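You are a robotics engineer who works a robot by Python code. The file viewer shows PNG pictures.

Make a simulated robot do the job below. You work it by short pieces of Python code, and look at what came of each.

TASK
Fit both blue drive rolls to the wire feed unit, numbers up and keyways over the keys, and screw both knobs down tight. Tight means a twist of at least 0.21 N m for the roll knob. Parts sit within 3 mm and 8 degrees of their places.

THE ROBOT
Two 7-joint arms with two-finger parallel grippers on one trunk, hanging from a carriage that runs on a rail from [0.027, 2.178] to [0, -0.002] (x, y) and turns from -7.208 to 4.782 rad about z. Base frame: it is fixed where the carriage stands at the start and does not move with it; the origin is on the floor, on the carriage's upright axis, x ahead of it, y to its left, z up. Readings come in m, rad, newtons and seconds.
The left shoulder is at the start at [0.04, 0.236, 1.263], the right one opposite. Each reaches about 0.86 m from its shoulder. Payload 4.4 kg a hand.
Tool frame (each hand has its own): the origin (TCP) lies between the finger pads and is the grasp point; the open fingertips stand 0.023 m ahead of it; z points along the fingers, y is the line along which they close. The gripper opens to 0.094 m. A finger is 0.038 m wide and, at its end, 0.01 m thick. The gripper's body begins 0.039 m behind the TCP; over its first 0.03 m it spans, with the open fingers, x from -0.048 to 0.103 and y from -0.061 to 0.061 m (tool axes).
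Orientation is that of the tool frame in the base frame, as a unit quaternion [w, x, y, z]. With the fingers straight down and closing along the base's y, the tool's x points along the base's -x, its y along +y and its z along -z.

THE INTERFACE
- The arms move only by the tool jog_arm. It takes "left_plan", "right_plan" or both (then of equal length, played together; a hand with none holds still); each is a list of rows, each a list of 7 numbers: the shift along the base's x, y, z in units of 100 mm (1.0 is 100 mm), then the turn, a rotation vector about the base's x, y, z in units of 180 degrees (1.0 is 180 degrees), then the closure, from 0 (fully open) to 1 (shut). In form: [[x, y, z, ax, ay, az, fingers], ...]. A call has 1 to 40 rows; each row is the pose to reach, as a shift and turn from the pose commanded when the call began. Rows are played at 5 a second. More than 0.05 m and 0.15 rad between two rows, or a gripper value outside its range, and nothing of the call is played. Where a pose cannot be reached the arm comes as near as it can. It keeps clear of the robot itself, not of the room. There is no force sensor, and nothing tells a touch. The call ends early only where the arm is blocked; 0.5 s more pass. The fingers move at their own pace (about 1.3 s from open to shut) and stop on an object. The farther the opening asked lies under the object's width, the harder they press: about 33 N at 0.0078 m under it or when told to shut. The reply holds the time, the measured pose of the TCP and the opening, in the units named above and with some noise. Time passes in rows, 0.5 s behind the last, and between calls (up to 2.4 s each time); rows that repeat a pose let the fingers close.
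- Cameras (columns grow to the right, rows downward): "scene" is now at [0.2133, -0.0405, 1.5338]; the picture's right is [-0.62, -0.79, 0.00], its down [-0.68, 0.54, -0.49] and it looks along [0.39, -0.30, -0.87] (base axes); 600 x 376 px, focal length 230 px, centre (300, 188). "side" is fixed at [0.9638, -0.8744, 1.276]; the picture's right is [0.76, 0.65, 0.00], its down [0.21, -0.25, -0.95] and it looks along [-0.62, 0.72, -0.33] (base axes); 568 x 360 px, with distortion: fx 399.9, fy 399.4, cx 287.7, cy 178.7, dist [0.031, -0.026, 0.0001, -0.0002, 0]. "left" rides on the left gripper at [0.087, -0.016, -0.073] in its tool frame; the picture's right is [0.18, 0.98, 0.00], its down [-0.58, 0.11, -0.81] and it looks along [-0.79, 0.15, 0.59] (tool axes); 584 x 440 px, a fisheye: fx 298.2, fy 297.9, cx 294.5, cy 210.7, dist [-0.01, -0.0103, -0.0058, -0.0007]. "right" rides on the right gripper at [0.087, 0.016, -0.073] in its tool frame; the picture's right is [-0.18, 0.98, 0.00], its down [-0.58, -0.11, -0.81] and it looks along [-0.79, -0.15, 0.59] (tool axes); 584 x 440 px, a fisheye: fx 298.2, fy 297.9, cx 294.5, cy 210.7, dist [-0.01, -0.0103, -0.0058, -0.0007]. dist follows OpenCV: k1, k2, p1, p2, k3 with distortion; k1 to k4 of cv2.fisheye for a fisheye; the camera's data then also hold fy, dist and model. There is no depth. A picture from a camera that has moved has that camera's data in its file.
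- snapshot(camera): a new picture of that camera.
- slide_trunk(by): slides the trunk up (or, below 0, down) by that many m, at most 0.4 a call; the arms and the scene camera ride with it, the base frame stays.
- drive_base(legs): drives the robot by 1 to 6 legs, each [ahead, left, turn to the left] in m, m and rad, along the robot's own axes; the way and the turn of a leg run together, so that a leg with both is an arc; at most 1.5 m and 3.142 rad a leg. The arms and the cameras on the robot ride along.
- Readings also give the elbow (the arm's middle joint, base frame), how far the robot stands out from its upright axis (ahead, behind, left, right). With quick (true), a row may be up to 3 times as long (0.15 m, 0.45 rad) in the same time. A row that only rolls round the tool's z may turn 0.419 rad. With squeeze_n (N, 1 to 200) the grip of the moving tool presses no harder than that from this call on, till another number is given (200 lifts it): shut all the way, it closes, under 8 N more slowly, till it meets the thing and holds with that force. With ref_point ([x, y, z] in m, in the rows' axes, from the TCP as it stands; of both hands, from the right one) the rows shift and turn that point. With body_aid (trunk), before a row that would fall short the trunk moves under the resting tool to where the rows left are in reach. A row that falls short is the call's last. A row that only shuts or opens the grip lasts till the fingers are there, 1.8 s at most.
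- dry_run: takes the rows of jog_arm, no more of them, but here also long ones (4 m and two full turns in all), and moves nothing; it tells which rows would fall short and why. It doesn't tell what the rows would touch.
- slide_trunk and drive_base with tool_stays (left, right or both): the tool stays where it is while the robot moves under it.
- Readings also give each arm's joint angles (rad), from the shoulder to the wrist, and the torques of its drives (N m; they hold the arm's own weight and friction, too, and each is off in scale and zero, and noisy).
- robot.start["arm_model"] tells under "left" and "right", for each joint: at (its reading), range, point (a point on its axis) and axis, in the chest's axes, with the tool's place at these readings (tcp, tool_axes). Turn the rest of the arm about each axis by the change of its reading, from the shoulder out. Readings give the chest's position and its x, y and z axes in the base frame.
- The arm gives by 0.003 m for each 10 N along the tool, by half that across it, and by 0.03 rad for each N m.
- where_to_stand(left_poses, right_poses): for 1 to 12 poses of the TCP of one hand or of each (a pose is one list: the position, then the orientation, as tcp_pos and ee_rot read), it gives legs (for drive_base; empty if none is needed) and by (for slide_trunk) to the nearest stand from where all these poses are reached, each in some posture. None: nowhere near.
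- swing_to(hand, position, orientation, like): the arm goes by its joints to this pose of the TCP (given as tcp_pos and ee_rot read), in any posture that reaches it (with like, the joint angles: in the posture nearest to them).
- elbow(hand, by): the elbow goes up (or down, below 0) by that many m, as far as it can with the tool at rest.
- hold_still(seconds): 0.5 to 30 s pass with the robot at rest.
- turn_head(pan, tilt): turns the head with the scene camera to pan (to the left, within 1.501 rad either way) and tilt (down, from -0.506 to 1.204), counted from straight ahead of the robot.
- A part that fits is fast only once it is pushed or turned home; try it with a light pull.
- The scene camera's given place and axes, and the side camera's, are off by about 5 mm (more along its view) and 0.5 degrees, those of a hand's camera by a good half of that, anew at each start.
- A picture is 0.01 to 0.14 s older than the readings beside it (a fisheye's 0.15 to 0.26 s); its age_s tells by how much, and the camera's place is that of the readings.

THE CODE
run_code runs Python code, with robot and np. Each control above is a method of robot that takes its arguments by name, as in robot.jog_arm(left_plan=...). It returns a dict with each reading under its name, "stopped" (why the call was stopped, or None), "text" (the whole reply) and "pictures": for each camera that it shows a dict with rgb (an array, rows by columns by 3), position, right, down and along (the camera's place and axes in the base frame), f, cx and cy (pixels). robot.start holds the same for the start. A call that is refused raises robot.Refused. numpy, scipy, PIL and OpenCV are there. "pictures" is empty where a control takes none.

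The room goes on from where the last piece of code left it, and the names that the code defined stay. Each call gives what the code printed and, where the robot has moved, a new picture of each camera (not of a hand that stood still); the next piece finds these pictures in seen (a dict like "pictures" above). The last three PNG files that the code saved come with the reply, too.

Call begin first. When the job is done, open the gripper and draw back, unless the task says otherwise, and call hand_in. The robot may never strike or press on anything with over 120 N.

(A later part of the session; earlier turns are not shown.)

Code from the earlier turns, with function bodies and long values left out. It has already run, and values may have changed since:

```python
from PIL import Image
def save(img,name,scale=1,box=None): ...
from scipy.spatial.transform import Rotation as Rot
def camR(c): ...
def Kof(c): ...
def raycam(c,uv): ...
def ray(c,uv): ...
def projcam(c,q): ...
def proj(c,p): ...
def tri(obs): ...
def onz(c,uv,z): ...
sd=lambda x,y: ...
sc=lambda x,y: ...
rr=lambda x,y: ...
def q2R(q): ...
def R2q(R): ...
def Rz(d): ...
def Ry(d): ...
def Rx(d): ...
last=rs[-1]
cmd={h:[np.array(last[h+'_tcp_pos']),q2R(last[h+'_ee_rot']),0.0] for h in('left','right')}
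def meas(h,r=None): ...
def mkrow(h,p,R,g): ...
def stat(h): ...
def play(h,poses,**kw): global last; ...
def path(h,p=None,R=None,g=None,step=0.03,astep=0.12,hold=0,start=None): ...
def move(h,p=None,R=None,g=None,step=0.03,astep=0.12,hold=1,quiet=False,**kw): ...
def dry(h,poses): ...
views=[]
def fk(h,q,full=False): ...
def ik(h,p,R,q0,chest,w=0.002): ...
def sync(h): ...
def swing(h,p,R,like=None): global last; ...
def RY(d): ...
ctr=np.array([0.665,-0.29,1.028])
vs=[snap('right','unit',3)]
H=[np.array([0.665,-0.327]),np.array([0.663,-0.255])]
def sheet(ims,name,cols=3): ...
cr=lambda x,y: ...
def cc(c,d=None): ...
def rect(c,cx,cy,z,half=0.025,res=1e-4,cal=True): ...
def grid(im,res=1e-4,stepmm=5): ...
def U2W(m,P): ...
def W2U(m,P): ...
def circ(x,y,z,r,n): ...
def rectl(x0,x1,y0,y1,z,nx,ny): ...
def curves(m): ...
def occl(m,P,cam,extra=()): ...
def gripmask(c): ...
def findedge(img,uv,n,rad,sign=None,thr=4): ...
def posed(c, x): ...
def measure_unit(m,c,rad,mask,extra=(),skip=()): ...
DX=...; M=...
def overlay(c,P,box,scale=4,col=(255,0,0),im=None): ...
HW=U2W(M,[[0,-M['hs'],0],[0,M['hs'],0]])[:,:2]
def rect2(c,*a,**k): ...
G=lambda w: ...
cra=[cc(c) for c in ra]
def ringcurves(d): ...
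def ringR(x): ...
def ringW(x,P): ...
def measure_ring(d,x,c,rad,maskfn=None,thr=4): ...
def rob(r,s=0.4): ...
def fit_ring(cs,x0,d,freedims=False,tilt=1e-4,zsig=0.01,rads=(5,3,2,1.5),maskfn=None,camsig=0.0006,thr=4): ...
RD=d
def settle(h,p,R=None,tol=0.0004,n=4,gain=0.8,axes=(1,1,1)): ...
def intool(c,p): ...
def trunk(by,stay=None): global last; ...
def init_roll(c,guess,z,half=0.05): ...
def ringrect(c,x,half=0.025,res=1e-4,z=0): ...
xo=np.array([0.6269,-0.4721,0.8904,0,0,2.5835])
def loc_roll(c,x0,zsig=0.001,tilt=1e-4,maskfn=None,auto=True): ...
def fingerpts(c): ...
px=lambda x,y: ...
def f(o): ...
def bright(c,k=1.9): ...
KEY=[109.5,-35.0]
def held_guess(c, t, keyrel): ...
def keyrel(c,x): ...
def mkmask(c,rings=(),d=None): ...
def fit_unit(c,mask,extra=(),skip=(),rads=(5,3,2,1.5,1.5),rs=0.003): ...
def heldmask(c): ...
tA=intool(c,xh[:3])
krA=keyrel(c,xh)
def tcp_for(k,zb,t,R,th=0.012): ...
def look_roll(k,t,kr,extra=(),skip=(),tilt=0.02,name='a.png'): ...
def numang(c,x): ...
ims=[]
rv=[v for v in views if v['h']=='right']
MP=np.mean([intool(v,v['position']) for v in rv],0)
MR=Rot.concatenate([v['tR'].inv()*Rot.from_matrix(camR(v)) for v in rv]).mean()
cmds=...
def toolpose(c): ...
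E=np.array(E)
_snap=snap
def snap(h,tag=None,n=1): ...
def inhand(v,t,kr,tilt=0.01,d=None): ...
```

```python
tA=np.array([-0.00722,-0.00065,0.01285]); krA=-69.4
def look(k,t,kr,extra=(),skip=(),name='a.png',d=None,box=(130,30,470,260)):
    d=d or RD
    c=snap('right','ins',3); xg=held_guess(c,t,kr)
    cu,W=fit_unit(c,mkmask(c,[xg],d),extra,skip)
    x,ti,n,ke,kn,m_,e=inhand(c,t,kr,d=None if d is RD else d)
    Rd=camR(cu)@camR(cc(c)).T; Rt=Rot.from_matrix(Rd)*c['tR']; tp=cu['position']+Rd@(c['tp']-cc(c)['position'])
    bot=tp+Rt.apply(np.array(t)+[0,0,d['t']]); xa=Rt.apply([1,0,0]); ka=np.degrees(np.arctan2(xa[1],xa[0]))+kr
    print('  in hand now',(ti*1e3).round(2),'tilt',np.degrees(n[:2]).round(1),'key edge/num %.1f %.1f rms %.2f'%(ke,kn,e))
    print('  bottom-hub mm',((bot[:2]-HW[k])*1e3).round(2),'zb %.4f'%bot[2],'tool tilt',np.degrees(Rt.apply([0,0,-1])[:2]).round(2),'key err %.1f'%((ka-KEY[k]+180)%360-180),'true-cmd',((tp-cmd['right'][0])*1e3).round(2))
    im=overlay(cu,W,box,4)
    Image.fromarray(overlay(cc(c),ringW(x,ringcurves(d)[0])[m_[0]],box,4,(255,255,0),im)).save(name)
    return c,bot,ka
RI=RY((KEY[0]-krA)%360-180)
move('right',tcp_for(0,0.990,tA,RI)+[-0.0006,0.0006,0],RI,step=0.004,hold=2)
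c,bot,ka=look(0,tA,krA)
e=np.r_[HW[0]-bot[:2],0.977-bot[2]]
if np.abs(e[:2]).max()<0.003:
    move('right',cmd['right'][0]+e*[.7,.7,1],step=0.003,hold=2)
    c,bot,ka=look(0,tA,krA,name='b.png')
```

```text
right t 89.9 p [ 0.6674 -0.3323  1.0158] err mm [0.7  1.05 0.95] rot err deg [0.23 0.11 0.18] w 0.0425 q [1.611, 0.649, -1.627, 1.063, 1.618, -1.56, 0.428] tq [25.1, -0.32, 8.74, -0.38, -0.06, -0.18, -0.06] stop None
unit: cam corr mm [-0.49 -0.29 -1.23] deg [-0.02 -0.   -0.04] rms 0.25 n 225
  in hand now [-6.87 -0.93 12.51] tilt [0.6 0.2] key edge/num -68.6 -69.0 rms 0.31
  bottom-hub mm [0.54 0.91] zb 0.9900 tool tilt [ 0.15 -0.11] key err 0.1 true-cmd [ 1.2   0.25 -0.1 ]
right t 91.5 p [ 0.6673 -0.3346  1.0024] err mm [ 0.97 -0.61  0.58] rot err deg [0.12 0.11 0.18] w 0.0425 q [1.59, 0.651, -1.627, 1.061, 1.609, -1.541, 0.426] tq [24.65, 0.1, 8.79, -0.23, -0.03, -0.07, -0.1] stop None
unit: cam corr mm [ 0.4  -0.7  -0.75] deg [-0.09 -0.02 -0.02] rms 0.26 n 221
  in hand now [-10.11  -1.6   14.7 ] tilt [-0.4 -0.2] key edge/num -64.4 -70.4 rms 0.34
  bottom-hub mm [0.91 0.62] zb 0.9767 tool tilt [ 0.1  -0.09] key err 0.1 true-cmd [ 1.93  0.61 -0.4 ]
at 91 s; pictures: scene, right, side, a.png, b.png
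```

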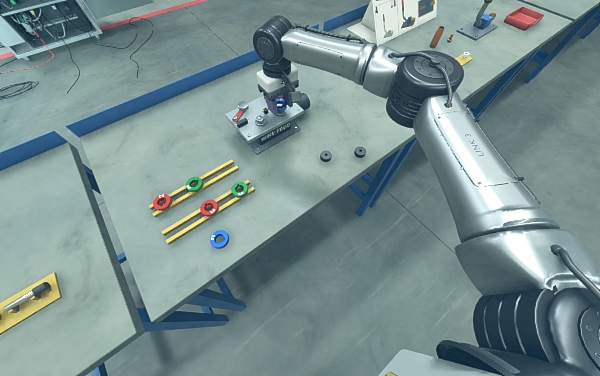

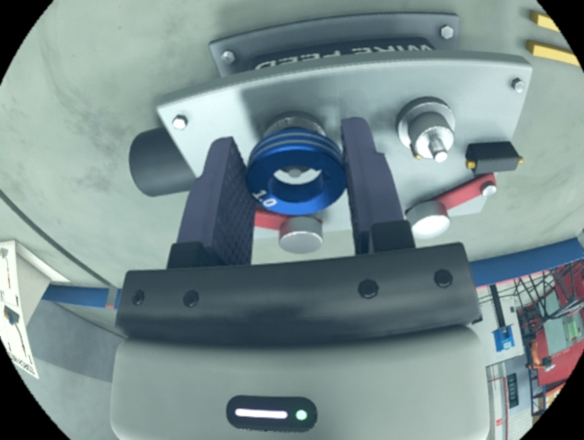

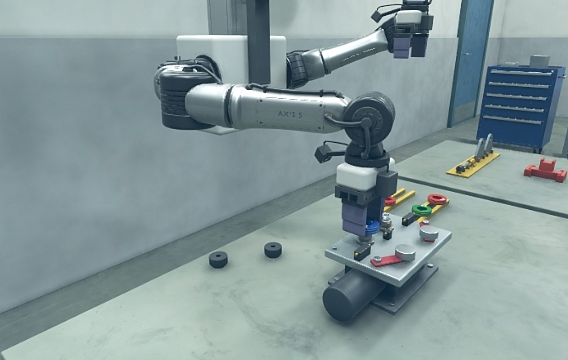

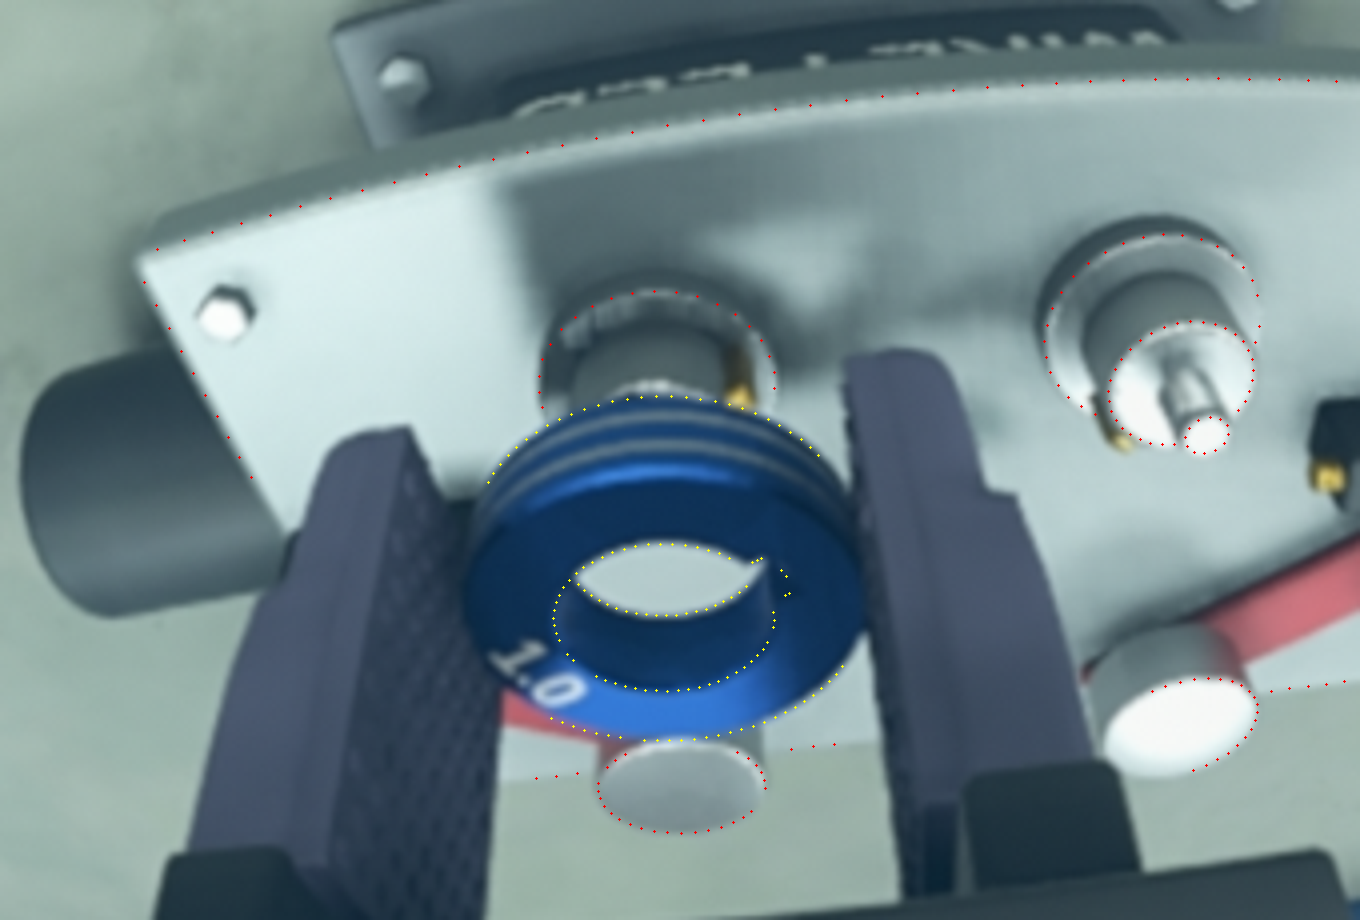

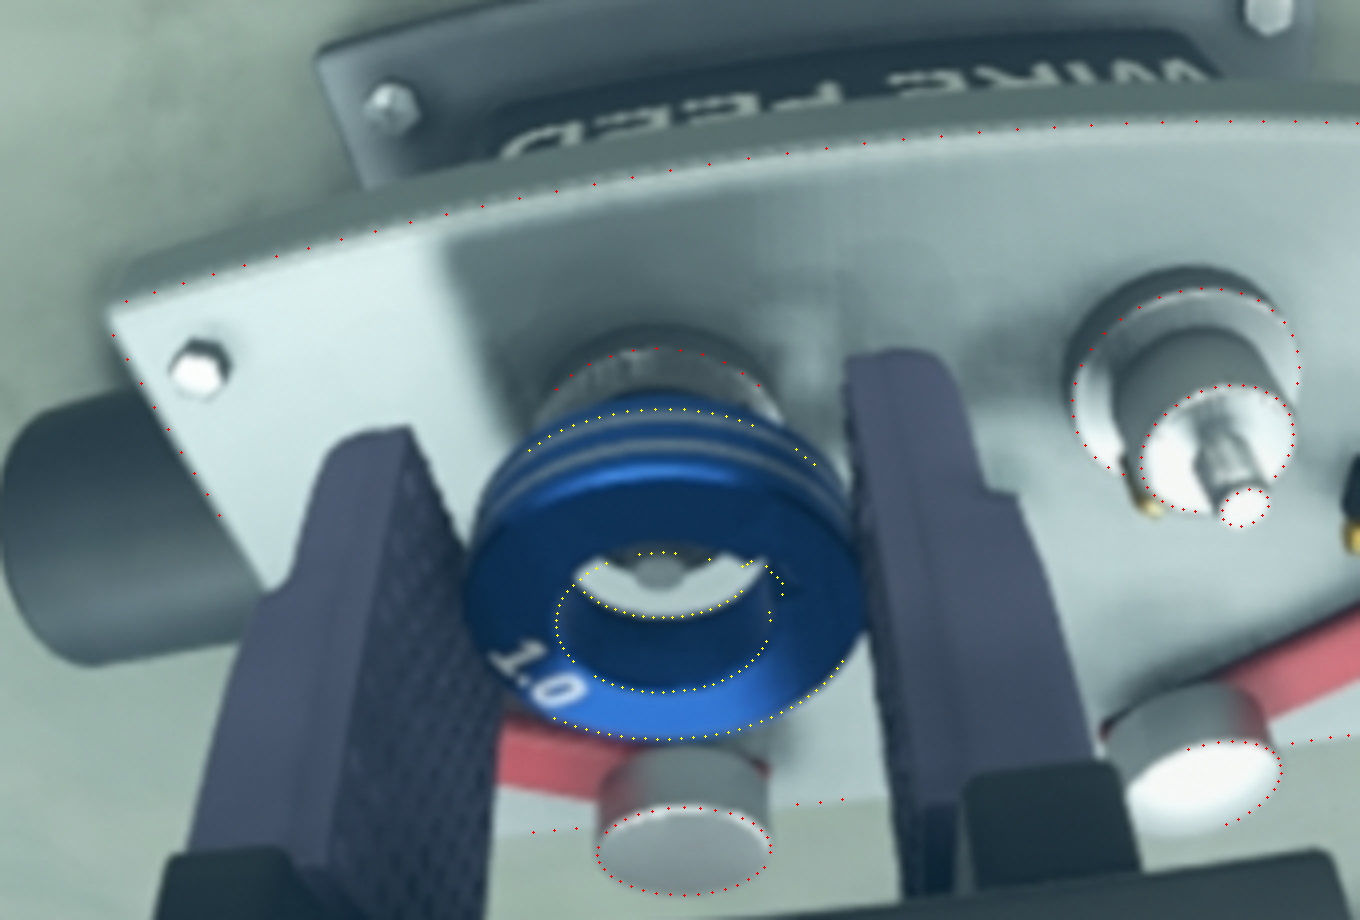

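```python
def inhand(v,t,kr,tilt=0.01,d=None,rads=(1.8,1.5)):
    xg=held_guess(v,t,kr); x,_,_,ms_,e=fit_ring([cc(v)],xg,d or RD,zsig=0.001,tilt=tilt,rads=rads,maskfn=heldmask(v))
    xn=x.copy(); xn[5]=xg[5]
    kn=kr+numang(cc(v),xn)[0]-2.3 if d is None else 0
    return x,intool(v,x[:3]),v['tR'].inv().apply(ringR(x)[:,2]),keyrel(v,x),kn,ms_[0],e
for i in range(4):
    e=np.r_[HW[0]-bot[:2],0.975-bot[2]]
    if np.hypot(*e[:2])<0.00035 and i: break
    move('right',cmd['right'][0]+e*[.8,.8,1 if i==0 else 0],step=0.003,hold=2)
    c,bot,ka=look(0,tA,krA)
```

```text
right t 92.1 p [ 0.6678 -0.3335  1.0011] err mm [2.2  0.99 0.98] rot err deg [0.12 0.11 0.18] w 0.0425 q [1.587, 0.651, -1.627, 1.063, 1.607, -1.539, 0.428] tq [25.19, -0.23, 8.69, -0.38, -0.08, -0.14, -0.09] stop None
unit: cam corr mm [-0.15  0.39 -0.18] deg [-0.11 -0.06 -0.01] rms 0.25 n 207
  in hand now [-6.77 -0.9  12.41] tilt [0.4 0.2] key edge/num -68.6 -69.1 rms 0.25
  bottom-hub mm [0.45 0.18] zb 0.9750 tool tilt [ 0.05 -0.11] key err 0.1 true-cmd [ 2.18  0.66 -0.36]
right t 92.8 p [ 0.6657 -0.3329  1.0014] err mm [0.46 1.73 1.28] rot err deg [0.12 0.11 0.18] w 0.0425 q [1.587, 0.654, -1.627, 1.07, 1.607, -1.539, 0.431] tq [24.6, -0.28, 8.79, -0.58, -0.06, -0.13, -0.1] stop None
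unit: cam corr mm [-0.75  0.32 -0.96] deg [-0.06 -0.11  0.01] rms 0.27 n 203
  in hand now [-6.82 -0.92 12.47] tilt [0.4 0.2] key edge/num -68.4 -69.1 rms 0.26
  bottom-hub mm [-0.41  0.79] zb 0.9748 tool tilt [ 0.08 -0.07] key err 0.1 true-cmd [ 1.69  1.43 -0.58]
right t 93.5 p [ 0.6666 -0.3335  1.0004] err mm [1.03 1.77 0.28] rot err deg [0.12 0.11 0.3 ] w 0.0425 q [1.588, 0.651, -1.625, 1.063, 1.607, -1.541, 0.428] tq [25.33, -0.42, 8.73, -0.29, -0.09, -0.07, -0.06] stop None
unit: cam corr mm [-0.16  0.65 -0.97] deg [-0.03 -0.05  0.02] rms 0.25 n 208
  in hand now [-6.8  -0.94 12.41] tilt [0.3 0.1] key edge/num -68.3 -69.1 rms 0.26
  bottom-hub mm [0.28 0.21] zb 0.9753 tool tilt [ 0.08 -0.1 ] key err 0.1 true-cmd [ 2.05  1.46 -0.09]
right t 94.2 p [ 0.6655 -0.3341  1.0001] err mm [ 0.16  1.33 -0.02] rot err deg [0.12 0.11 0.18] w 0.0425 q [1.587, 0.654, -1.625, 1.068, 1.607, -1.539, 0.428] tq [24.63, -0.6, 8.73, -0.49, -0.06, -0.14, -0.08] stop None
unit: cam corr mm [ 1.31  1.23 -1.43] deg [-0.01 -0.2  -0.05] rms 0.28 n 209
  in hand now [-6.8  -0.95 12.4 ] tilt [0.3 0.1] key edge/num -68.2 -69.1 rms 0.25
  bottom-hub mm [-0.42 -0.69] zb 0.9751 tool tilt [ 0.06 -0.08] key err 0.1 true-cmd [ 1.57  0.74 -0.3 ]
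at 94 s; pictures: scene, side, a.png
```

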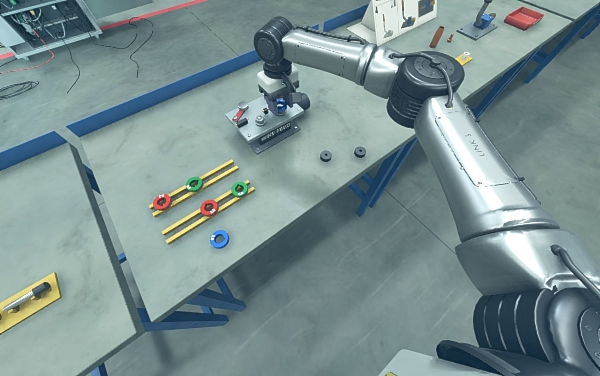

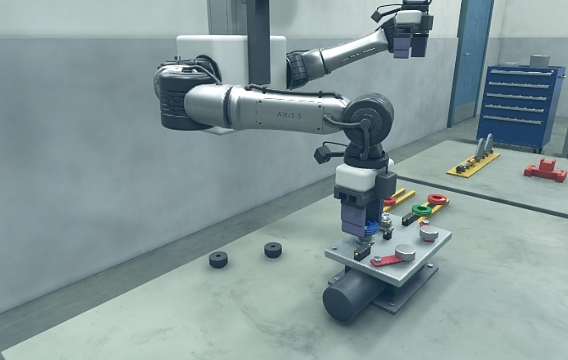

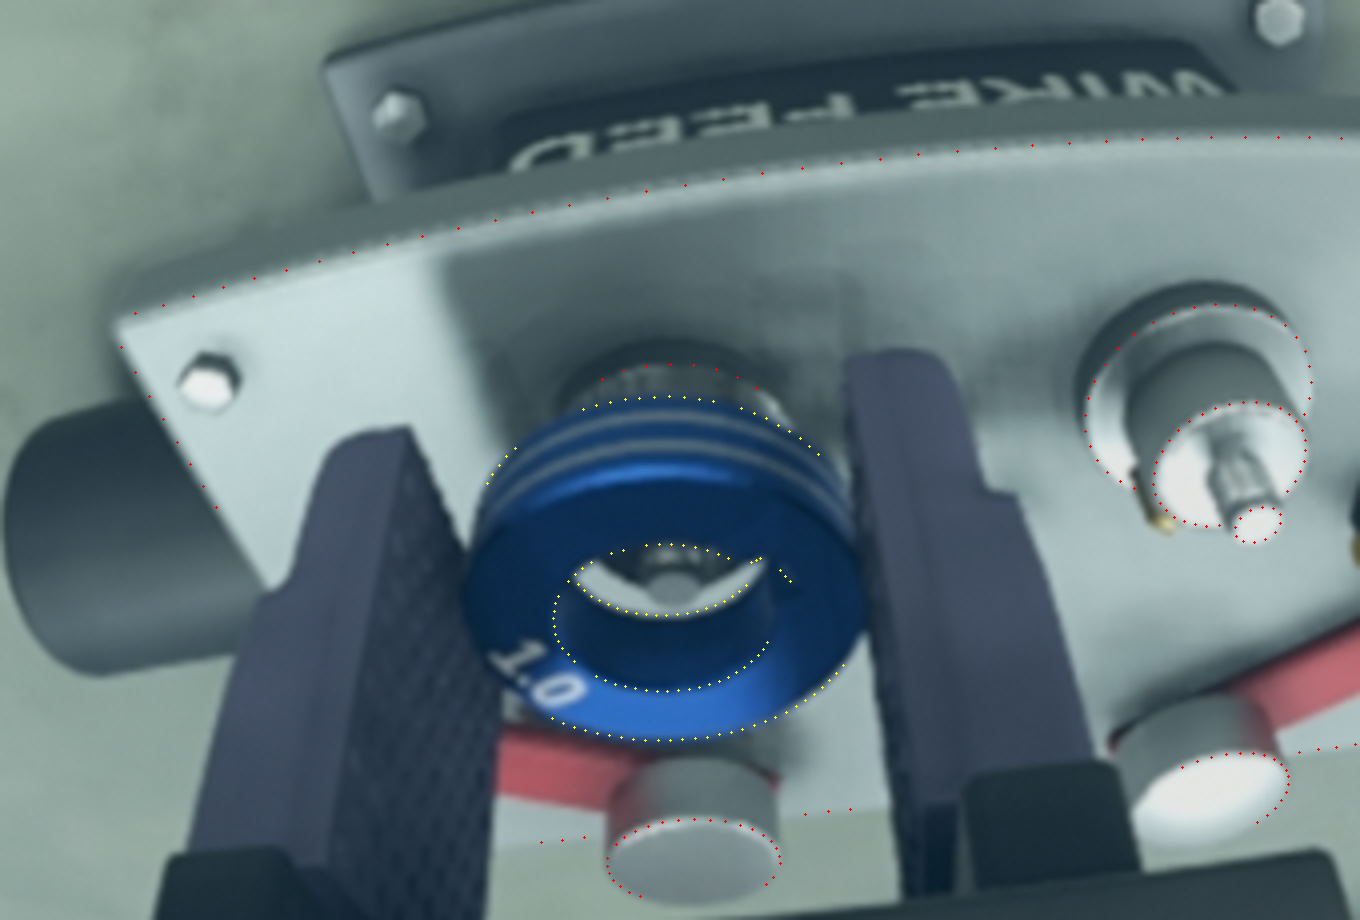

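```python
off=np.array([0.0019,0.0010,-0.0003])
move('right',tcp_for(0,0.9745,tA,RI)-off,hold=1)
move('right',tcp_for(0,0.9690,tA,RI)-off,step=0.001,hold=2)
c,bot,ka=look(0,tA,krA)
```

```text
right t 94.7 p [ 0.6654 -0.3338  0.9997] err mm [-0.    1.15  0.05] rot err deg [0.12 0.11 0.3 ] w 0.0425 q [1.587, 0.654, -1.625, 1.068, 1.607, -1.539, 0.429] tq [24.66, 0.17, 8.78, -0.14, -0.14, -0.05, -0.03] stop None
right t 96.4 p [ 0.667  -0.3348  0.9972] err mm [1.6  0.15 3.05] rot err deg [ 0.11 -0.    0.18] w 0.0425 q [1.58, 0.656, -1.625, 1.07, 1.602, -1.531, 0.431] tq [23.33, -0.06, 8.01, 0.22, 0.18, -0.48, -0.07] stop None
unit: cam corr mm [ 0.02  0.53 -0.59] deg [ 0.02 -0.13 -0.12] rms 0.27 n 191
  in hand now [-6.81 -0.97 12.47] tilt [0.4 0.2] key edge/num -68.6 -68.9 rms 0.28
  bottom-hub mm [ 0.47 -0.61] zb 0.9706 tool tilt [-0.17 -0.04] key err 0.0 true-cmd [2.3  0.37 1.15]
at 96 s; pictures: scene, right, side, a.png
```

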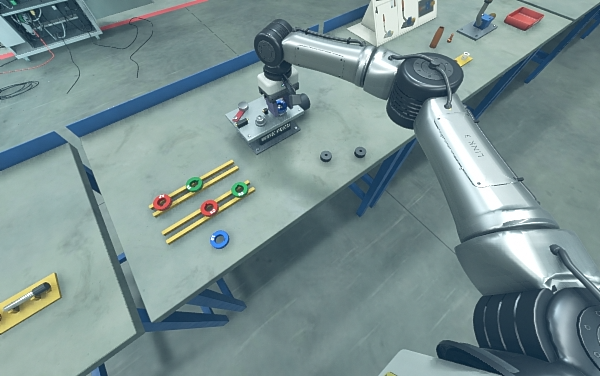

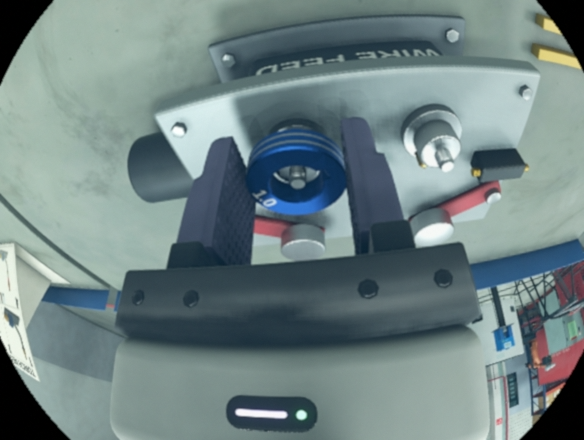

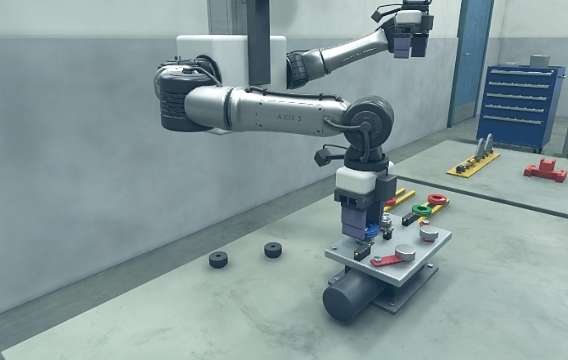

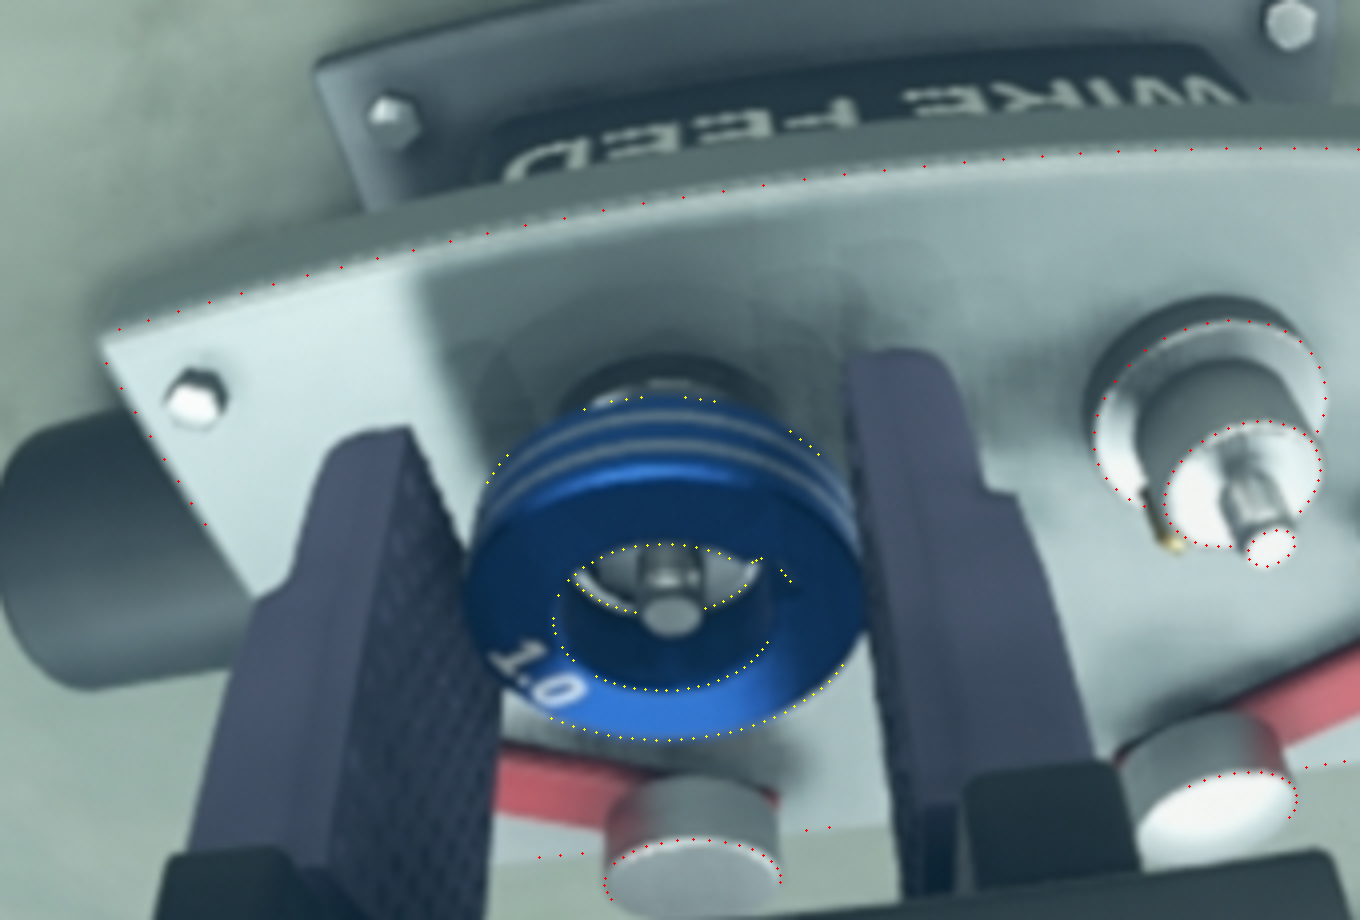

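```python
p0=cmd['right'][0].copy()
move('right',p0+[0,0,0.0017],hold=0,quiet=True)
move('right',p0+[-0.0006,0.0010,0.0017],hold=1)
move('right',p0+[-0.0006,0.0010,-0.0005],step=0.001,hold=2)
c,bot,ka=look(0,tA,krA)
```

```text
right t 97.4 p [ 0.6674 -0.3338  0.9969] err mm [2.6  0.15 1.05] rot err deg [ 0.11 -0.    0.18] w 0.0425 q [1.58, 0.656, -1.623, 1.073, 1.6, -1.532, 0.433] tq [23.89, 0.24, 8.06, 0.18, 0.15, -0.5, -0.05] stop None
right t 98.5 p [ 0.6679 -0.3336  0.9964] err mm [3.1  0.35 2.75] rot err deg [ 0.11 -0.12  0.18] w 0.0425 q [1.578, 0.656, -1.623, 1.073, 1.6, -1.531, 0.433] tq [22.14, -0.73, 7.4, 0.19, 0.25, -0.48, -0.09] stop None
unit: cam corr mm [ 0.32  0.01 -0.98] deg [-0.18 -0.08 -0.01] rms 0.27 n 191
  in hand now [-6.73 -0.96 12.39] tilt [0.2 0.3] key edge/num -68.6 -69.0 rms 0.30
  bottom-hub mm [0.46 0.19] zb 0.9706 tool tilt [-0.21 -0.02] key err 0.1 true-cmd [2.87 0.17 1.64]
at 99 s; pictures: scene, side, a.png
```

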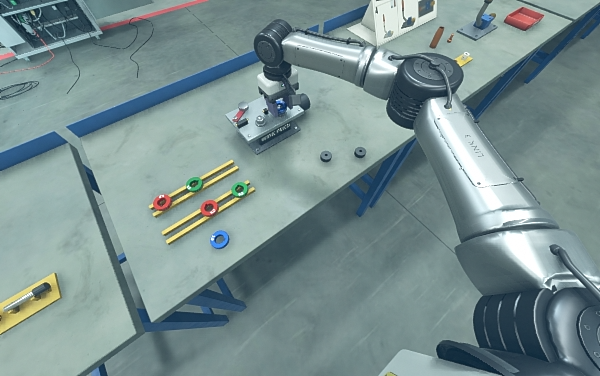

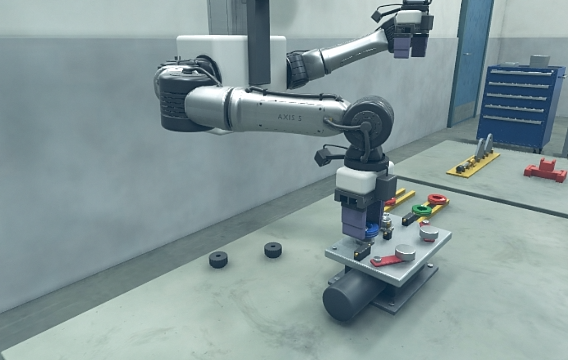

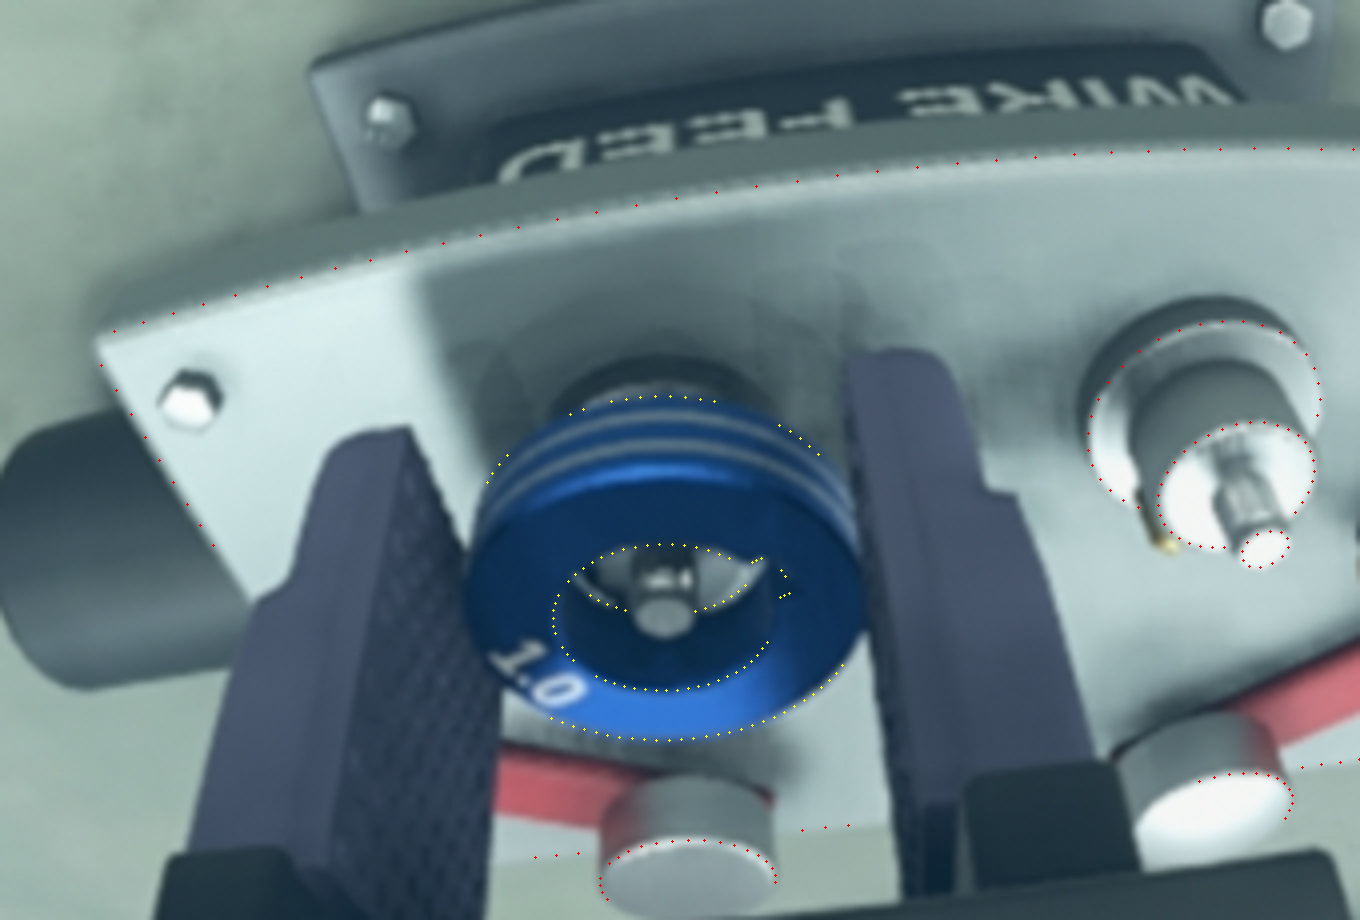

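```python
def jac(h,q,tip=(0,0,0.022)):
    tp,tR,pts,axs=fk(h,q,True); p=tp+tR@np.array(tip)
    return np.cross(axs,p-pts).T,axs.T
def tq(n=4,h='right'):
    global last
    T=[]
    for _ in range(n):
        last=robot.hold_still(seconds=0.5); T.append(last[h+'_joint torques'])
    return np.mean(T,0)
SIG=np.array([.5,.4,.15,.15,.04,.05,.03])
def force(t,t0,h='right',tip=(0,0,0.022)):
    Jv,Jw=jac(h,last[h+'_joint angles'],tip)
    A=np.c_[Jv.T,Jw[2]]
    return -np.linalg.lstsq(A/SIG[:,None],(np.array(t)-t0)/SIG,rcond=None)[0]
free=np.mean([[25.19,-0.23,8.69,-0.38,-0.08,-0.14,-0.09],[24.6,-0.28,8.79,-0.58,-0.06,-0.13,-0.1],[25.33,-0.42,8.73,-0.29,-0.09,-0.07,-0.06],[24.63,-0.6,8.73,-0.49,-0.06,-0.14,-0.08],[24.66,0.17,8.78,-0.14,-0.14,-0.05,-0.03]],0)
for t in ([23.33,-0.06,8.01,0.22,0.18,-0.48,-0.07],[23.89,0.24,8.06,0.18,0.15,-0.5,-0.05],[22.14,-0.73,7.4,0.19,0.25,-0.48,-0.09],tq()):
    print(force(t,free))
print(jac('right',last['right_joint angles'])[0].T)
```

```text
[ 2.4935 -0.5349  1.7285 -0.0017]
[ 2.5533 -0.3195  1.2593  0.0173]
[ 2.58   -0.8562  3.7897 -0.017 ]
[ 2.7399 -0.9079  3.5149 -0.018 ]
[[ 0.1952  0.      0.626 ]
 [-0.1008 -0.6246 -0.0007]
 [ 0.1196  0.1583  0.3019]
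 [-0.1109  0.3147 -0.0103]
 [-0.0742  0.1682  0.0003]
 [ 0.1684  0.0742  0.0001]
 [ 0.     -0.     -0.    ]]
at 101 s; pictures: scene, side
```

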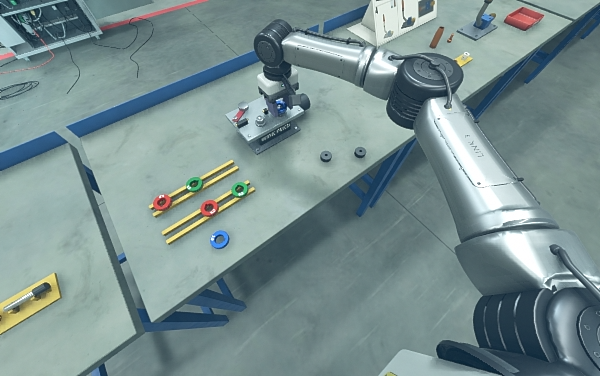

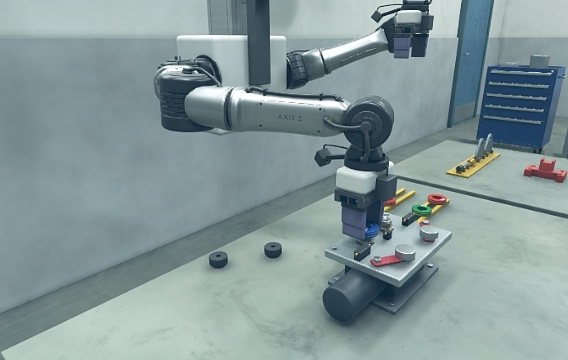

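```python
p0=cmd['right'][0].copy()
for dx in (0.001,0.002,0.003):
    move('right',p0+[dx,-0.0002,0],hold=1,quiet=True)
    F=force(tq(3),free); print(dx,'F',F.round(2))
    c,bot,ka=look(0,tA,krA)
    if bot[2]<0.9695: break
```

```text
0.001 F [ 1.27 -0.43  1.78 -0.01]
unit: cam corr mm [-0.46 -0.78 -0.6 ] deg [-0.18 -0.09 -0.05] rms 0.27 n 188
  in hand now [-6.58 -0.89 12.31] tilt [0.4 0.4] key edge/num -68.6 -69.1 rms 0.30
  bottom-hub mm [1.07 0.04] zb 0.9699 tool tilt [-0.03 -0.04] key err 0.1 true-cmd [2.55 0.21 0.93]
0.002 F [-1.13 -2.26 -0.83 -0.02]
unit: cam corr mm [ 0.83  0.32 -1.48] deg [-0.02 -0.12 -0.06] rms 0.28 n 186
  in hand now [-6.93 -0.75 12.64] tilt [ 0.5 -0. ] key edge/num -68.4 -68.9 rms 0.31
  bottom-hub mm [1.68 0.35] zb 0.9692 tool tilt [0.18 0.08] key err 0.0 true-cmd [2.26 0.58 0.27]
at 105 s; pictures: scene, side, a.png
```

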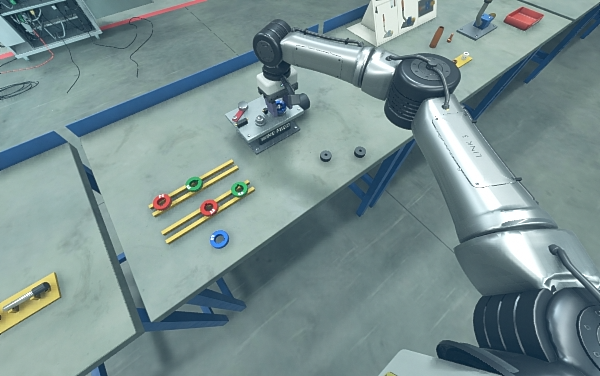

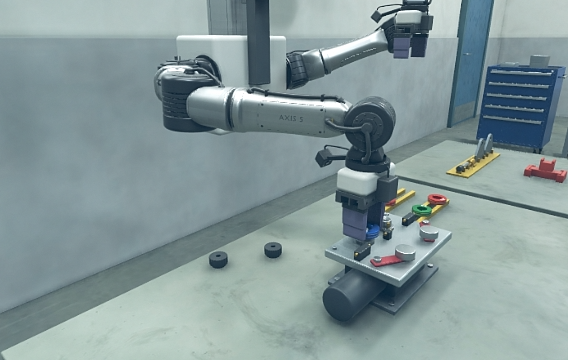

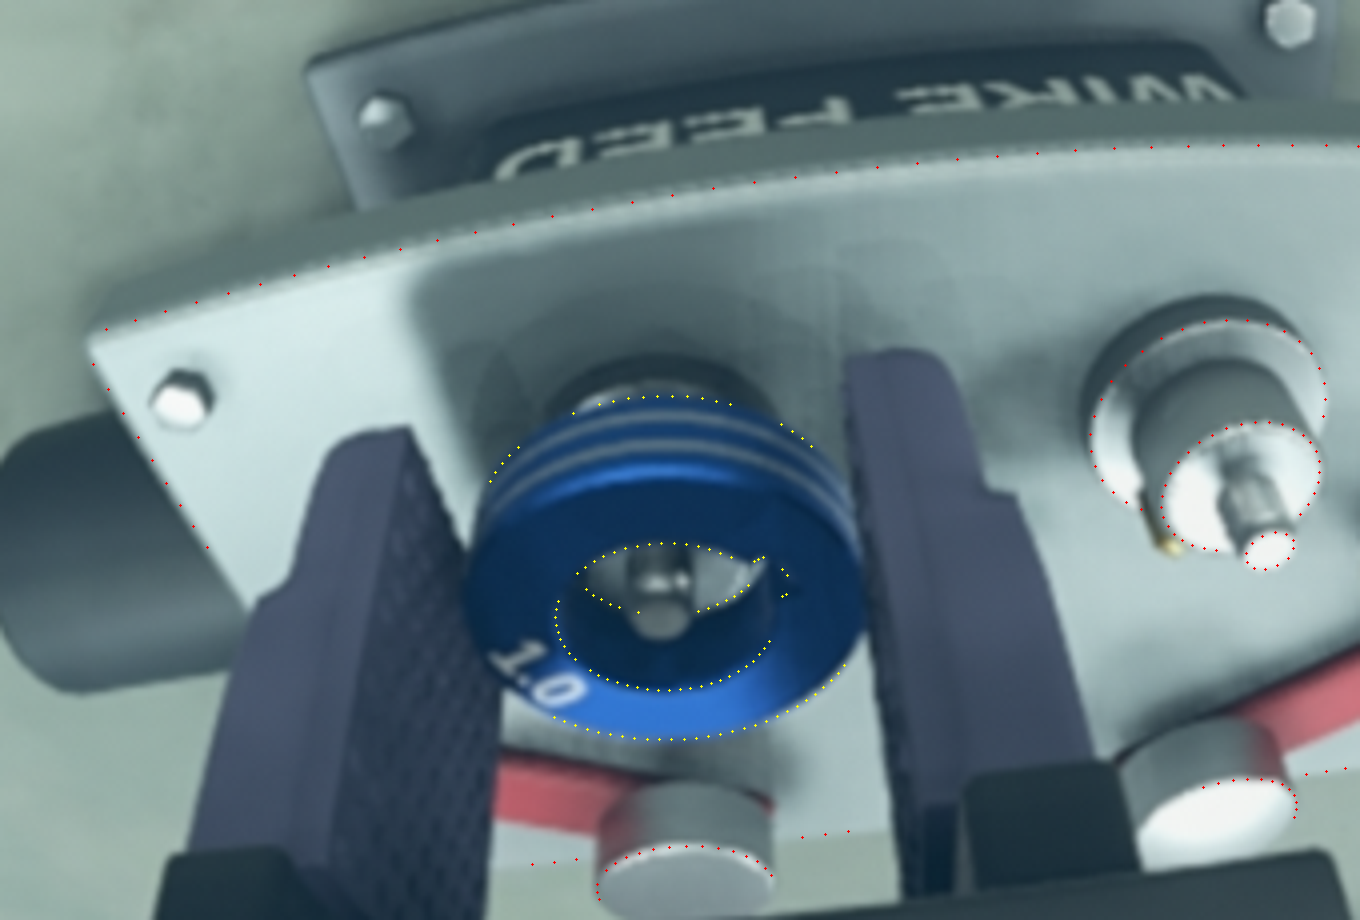

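```python
move('right',cmd['right'][0]+[-0.0003,-0.0006,0],hold=0,quiet=True)
for i in range(6):
    move('right',cmd['right'][0]+[0,0,-0.0022],step=0.0011,hold=1,quiet=True)
    F=force(tq(3),free); print(i,'cmd',cmd['right'][0],'F',F.round(2))
    c,bot,ka=look(0,tA,krA)
    if F[2]>4: break
    move('right',cmd['right'][0]+np.r_[np.clip(F[:2]*0.00015,-0.0005,0.0005),0],hold=0,quiet=True)
```

```text
0 cmd [ 0.6665 -0.3348  0.9915] F [ 0.08  0.09 -0.04 -0.01]
unit: cam corr mm [ 0.22  1.1  -0.47] deg [-0.06 -0.12 -0.11] rms 0.28 n 186
  in hand now [-7.41 -1.14 12.88] tilt [0.1 0.1] key edge/num -68.4 -69.0 rms 0.33
  bottom-hub mm [ 1.98 -0.74] zb 0.9670 tool tilt [ 0.07 -0.06] key err 0.1 true-cmd [2.81 0.03 0.3 ]
1 cmd [ 0.6665 -0.3347  0.9893] F [ 0.1   0.09 -0.14 -0.01]
unit: cam corr mm [-0.25  0.05 -1.05] deg [-0.12 -0.15 -0.04] rms 0.28 n 173
  in hand now [-7.77 -0.95 13.2 ] tilt [-0.1  0.2] key edge/num -68.1 -69.3 rms 0.32
  bottom-hub mm [ 1.78 -0.66] zb 0.9649 tool tilt [ 0.02 -0.02] key err 0.0 true-cmd [2.58 0.12 0.32]
2 cmd [ 0.6665 -0.3347  0.9871] F [ 0.05 -0.01 -0.09 -0.01]
unit: cam corr mm [ 0.86  0.4  -0.34] deg [-0.07 -0.21 -0.18] rms 0.26 n 166
  in hand now [-7.63 -1.03 13.16] tilt [0.2 0.2] key edge/num -71.8 -69.1 rms 0.32
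  bottom-hub mm [ 2.16 -0.34] zb 0.9624 tool tilt [ 0.05 -0.06] key err 0.1 true-cmd [2.95 0.4  0.08]
3 cmd [ 0.6665 -0.3347  0.9849] F [ 0.01  0.    0.09 -0.  ]
unit: cam corr mm [-0.62  0.53 -0.3 ] deg [-0.05 -0.1  -0.13] rms 0.26 n 158
  in hand now [-8.62 -1.13 13.81] tilt [-0.   0.1] key edge/num -67.5 -69.7 rms 0.31
  bottom-hub mm [ 2.05 -0.34] zb 0.9609 tool tilt [ 0.18 -0.1 ] key err 0.1 true-cmd [2.89 0.38 0.8 ]
4 cmd [ 0.6665 -0.3347  0.9827] F [-0.52  0.2   3.77 -0.01]
unit: cam corr mm [-0.37  0.79  0.17] deg [ 0.    0.05 -0.16] rms 0.25 n 149
  in hand now [-9.26 -1.29 14.16] tilt [-0.3  0. ] key edge/num -69.0 -70.0 rms 0.34
  bottom-hub mm [ 2.04 -0.23] zb 0.9594 tool tilt [ 0.16 -0.07] key err 0.1 true-cmd [2.87 0.51 1.51]
5 cmd [ 0.6665 -0.3347  0.9805] F [-1.79  0.17  7.91 -0.03]
unit: cam corr mm [-0.31  0.82  0.2 ] deg [ 0.01  0.06 -0.15] rms 0.25 n 147
  in hand now [-8.31 -1.24 13.55] tilt [-0.2 -0.1] key edge/num -67.2 -69.1 rms 0.32
  bottom-hub mm [ 2.24 -0.3 ] zb 0.9594 tool tilt [ 0.13 -0.03] key err 0.1 true-cmd [3.13 0.43 3.69]
at 121 s; pictures: scene, right, side, a.png
```

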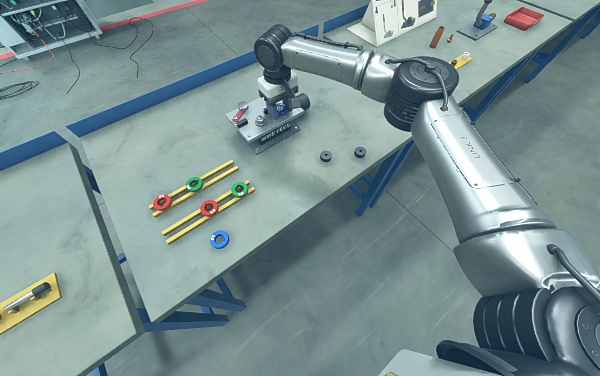

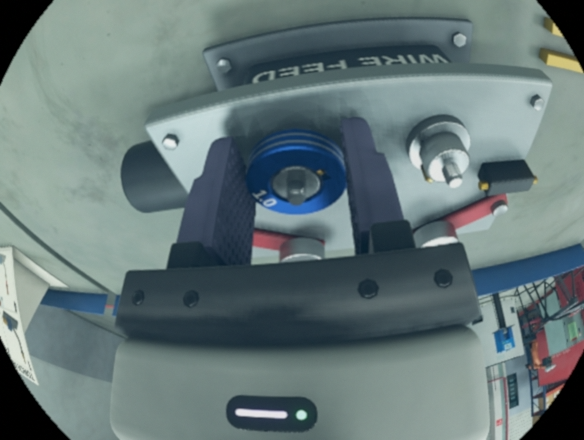

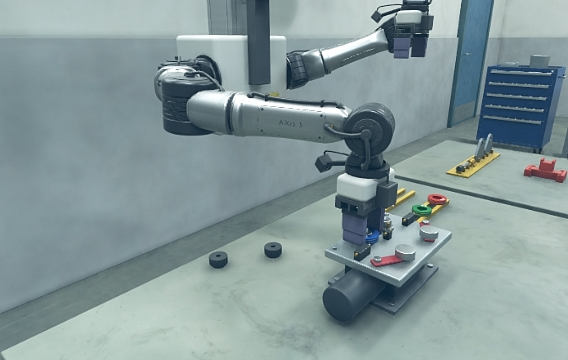

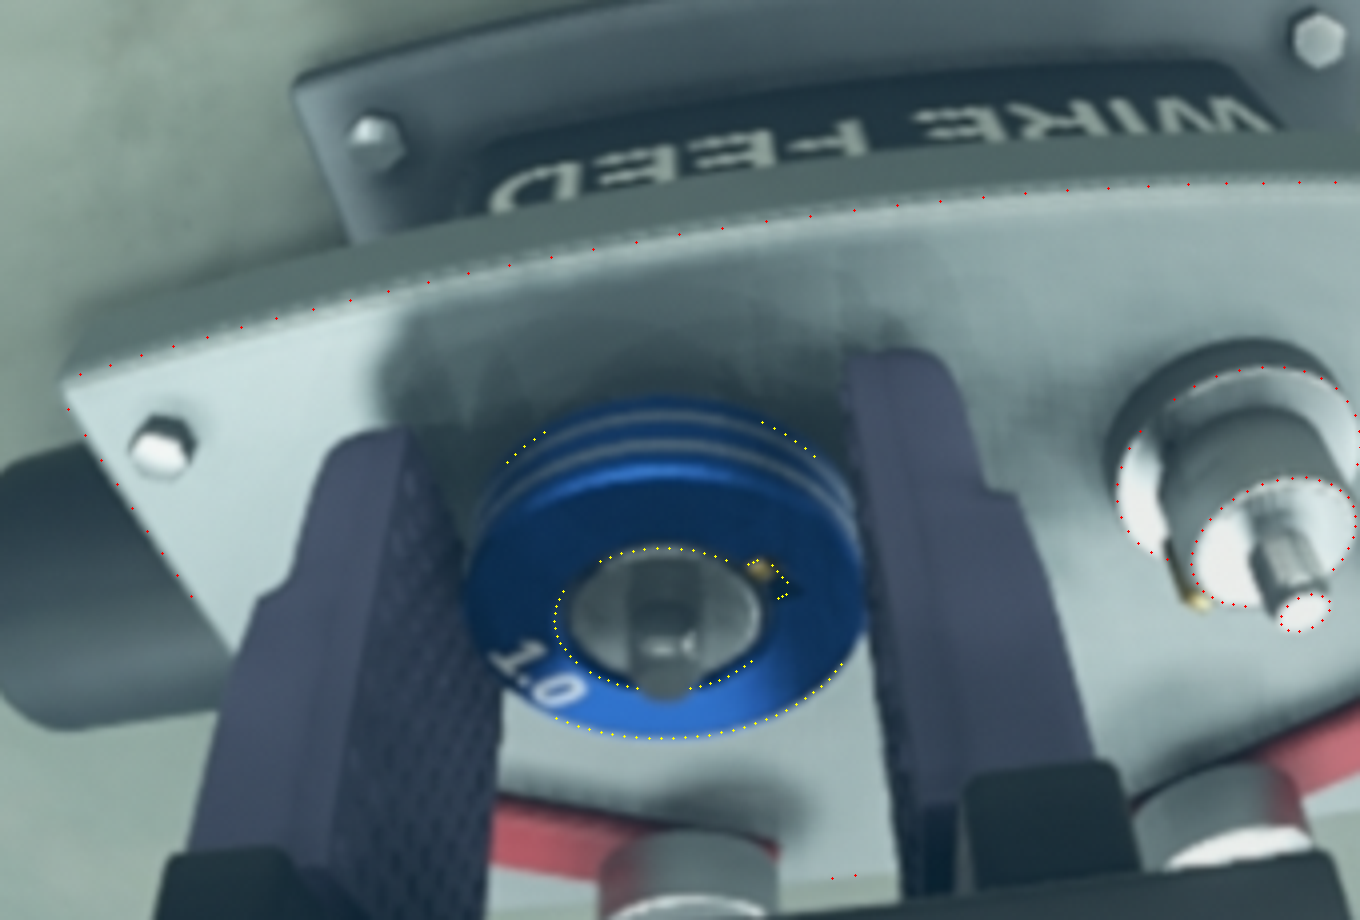

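```python
seatA=cmd['right'][0].copy()
move('right',seatA+[0,0,0.003],hold=1)
move('right',g=G(0.054),hold=3)
move('right',cmd['right'][0]+[0,0,0.035],step=0.007,hold=1)
move('right',g=0.0,hold=1)
rs0=[]
for yaw in (0,-60,-120,60):
    R=RY(yaw); move('right',np.r_[HW[0],1.02]-R.apply([0.012,0,0]),R,astep=0.14,step=0.02,hold=2,quiet=True)
    rs0.append(snap('right','seat0',3))
xs=np.array([*HW[0],0.9725,0,0,np.radians(109.5)])
cus=[fit_unit(v,mkmask(v,[xs]),[(0,-M['hs'],0.022,0.96,0.9725)],('fl0',))[0] for v in rs0]
def seatmask(P,nm,W,uv): return nm!='ib'
x,d,D,ms,e=fit_ring(cus,xs,RD,True,rads=(2,1.5,1.2),maskfn=seatmask,camsig=0.0002)
print(x,(x[:2]-HW[0])*1e3,np.degrees(x[5]),{k:round(v*1e3,2) for k,v in d.items()},e)
sheet([grid(rect2(cu,*HW[0],x[2],0.028)) for cu in cus],'a.png',2)
```

```text
right t 121.2 p [ 0.6675 -0.3339  0.9851] err mm [1.04 0.8  1.65] rot err deg [0.   0.11 0.18] w 0.0425 q [1.559, 0.649, -1.618, 1.056, 1.592, -1.52, 0.422] tq [24.06, -0.07, 8.38, -0.57, -0.07, -0.2, -0.11] stop None
right t 123.0 p [ 0.667  -0.3329  0.9843] err mm [0.54 1.8  0.85] rot err deg [0.   0.23 0.18] w 0.0538 q [1.557, 0.648, -1.618, 1.054, 1.592, -1.518, 0.422] tq [24.45, 0.01, 8.36, -0.28, -0.08, -0.12, -0.09] stop None
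right t 124.4 p [ 0.669  -0.3349  1.0191] err mm [ 2.54 -0.2   0.65] rot err deg [0.   0.11 0.18] w 0.0538 q [1.595, 0.649, -1.604, 1.058, 1.599, -1.567, 0.424] tq [24.64, -0.02, 8.49, -0.24, -0.08, -0.15, -0.05] stop None
right t 125.8 p [ 0.6677 -0.3339  1.0188] err mm [1.24 0.8  0.35] rot err deg [0.   0.11 0.18] w 0.0939 q [1.595, 0.648, -1.602, 1.052, 1.599, -1.567, 0.419] tq [24.54, -0.18, 8.35, -0.33, -0.1, -0.12, -0.08] stop None
unit: cam corr mm [-0.39  1.16  0.83] deg [-0.06 -0.04 -0.01] rms 0.23 n 215
unit: cam corr mm [ 0.02  0.27 -0.1 ] deg [-0.16  0.03  0.04] rms 0.34 n 121
unit: cam corr mm [ 0.45  0.87 -0.44] deg [-0.3   0.07 -0.01] rms 0.30 n 154
unit: cam corr mm [-0.38  0.62 -0.91] deg [ 0.14  0.06 -0.41] rms 0.35 n 203
[ 0.6742 -0.3351  0.9726  0.      0.      1.9144] [-0.3509 -0.3661] 109.68881806665183 {'Ro': np.float64(21.98), 'Ri': np.float64(11.66), 't': np.float64(10.74), 'kw': np.float64(2.62), 'kr': np.float64(14.91)} 0.3036953690853326
at 136 s; pictures: scene, right, side, a.png
```

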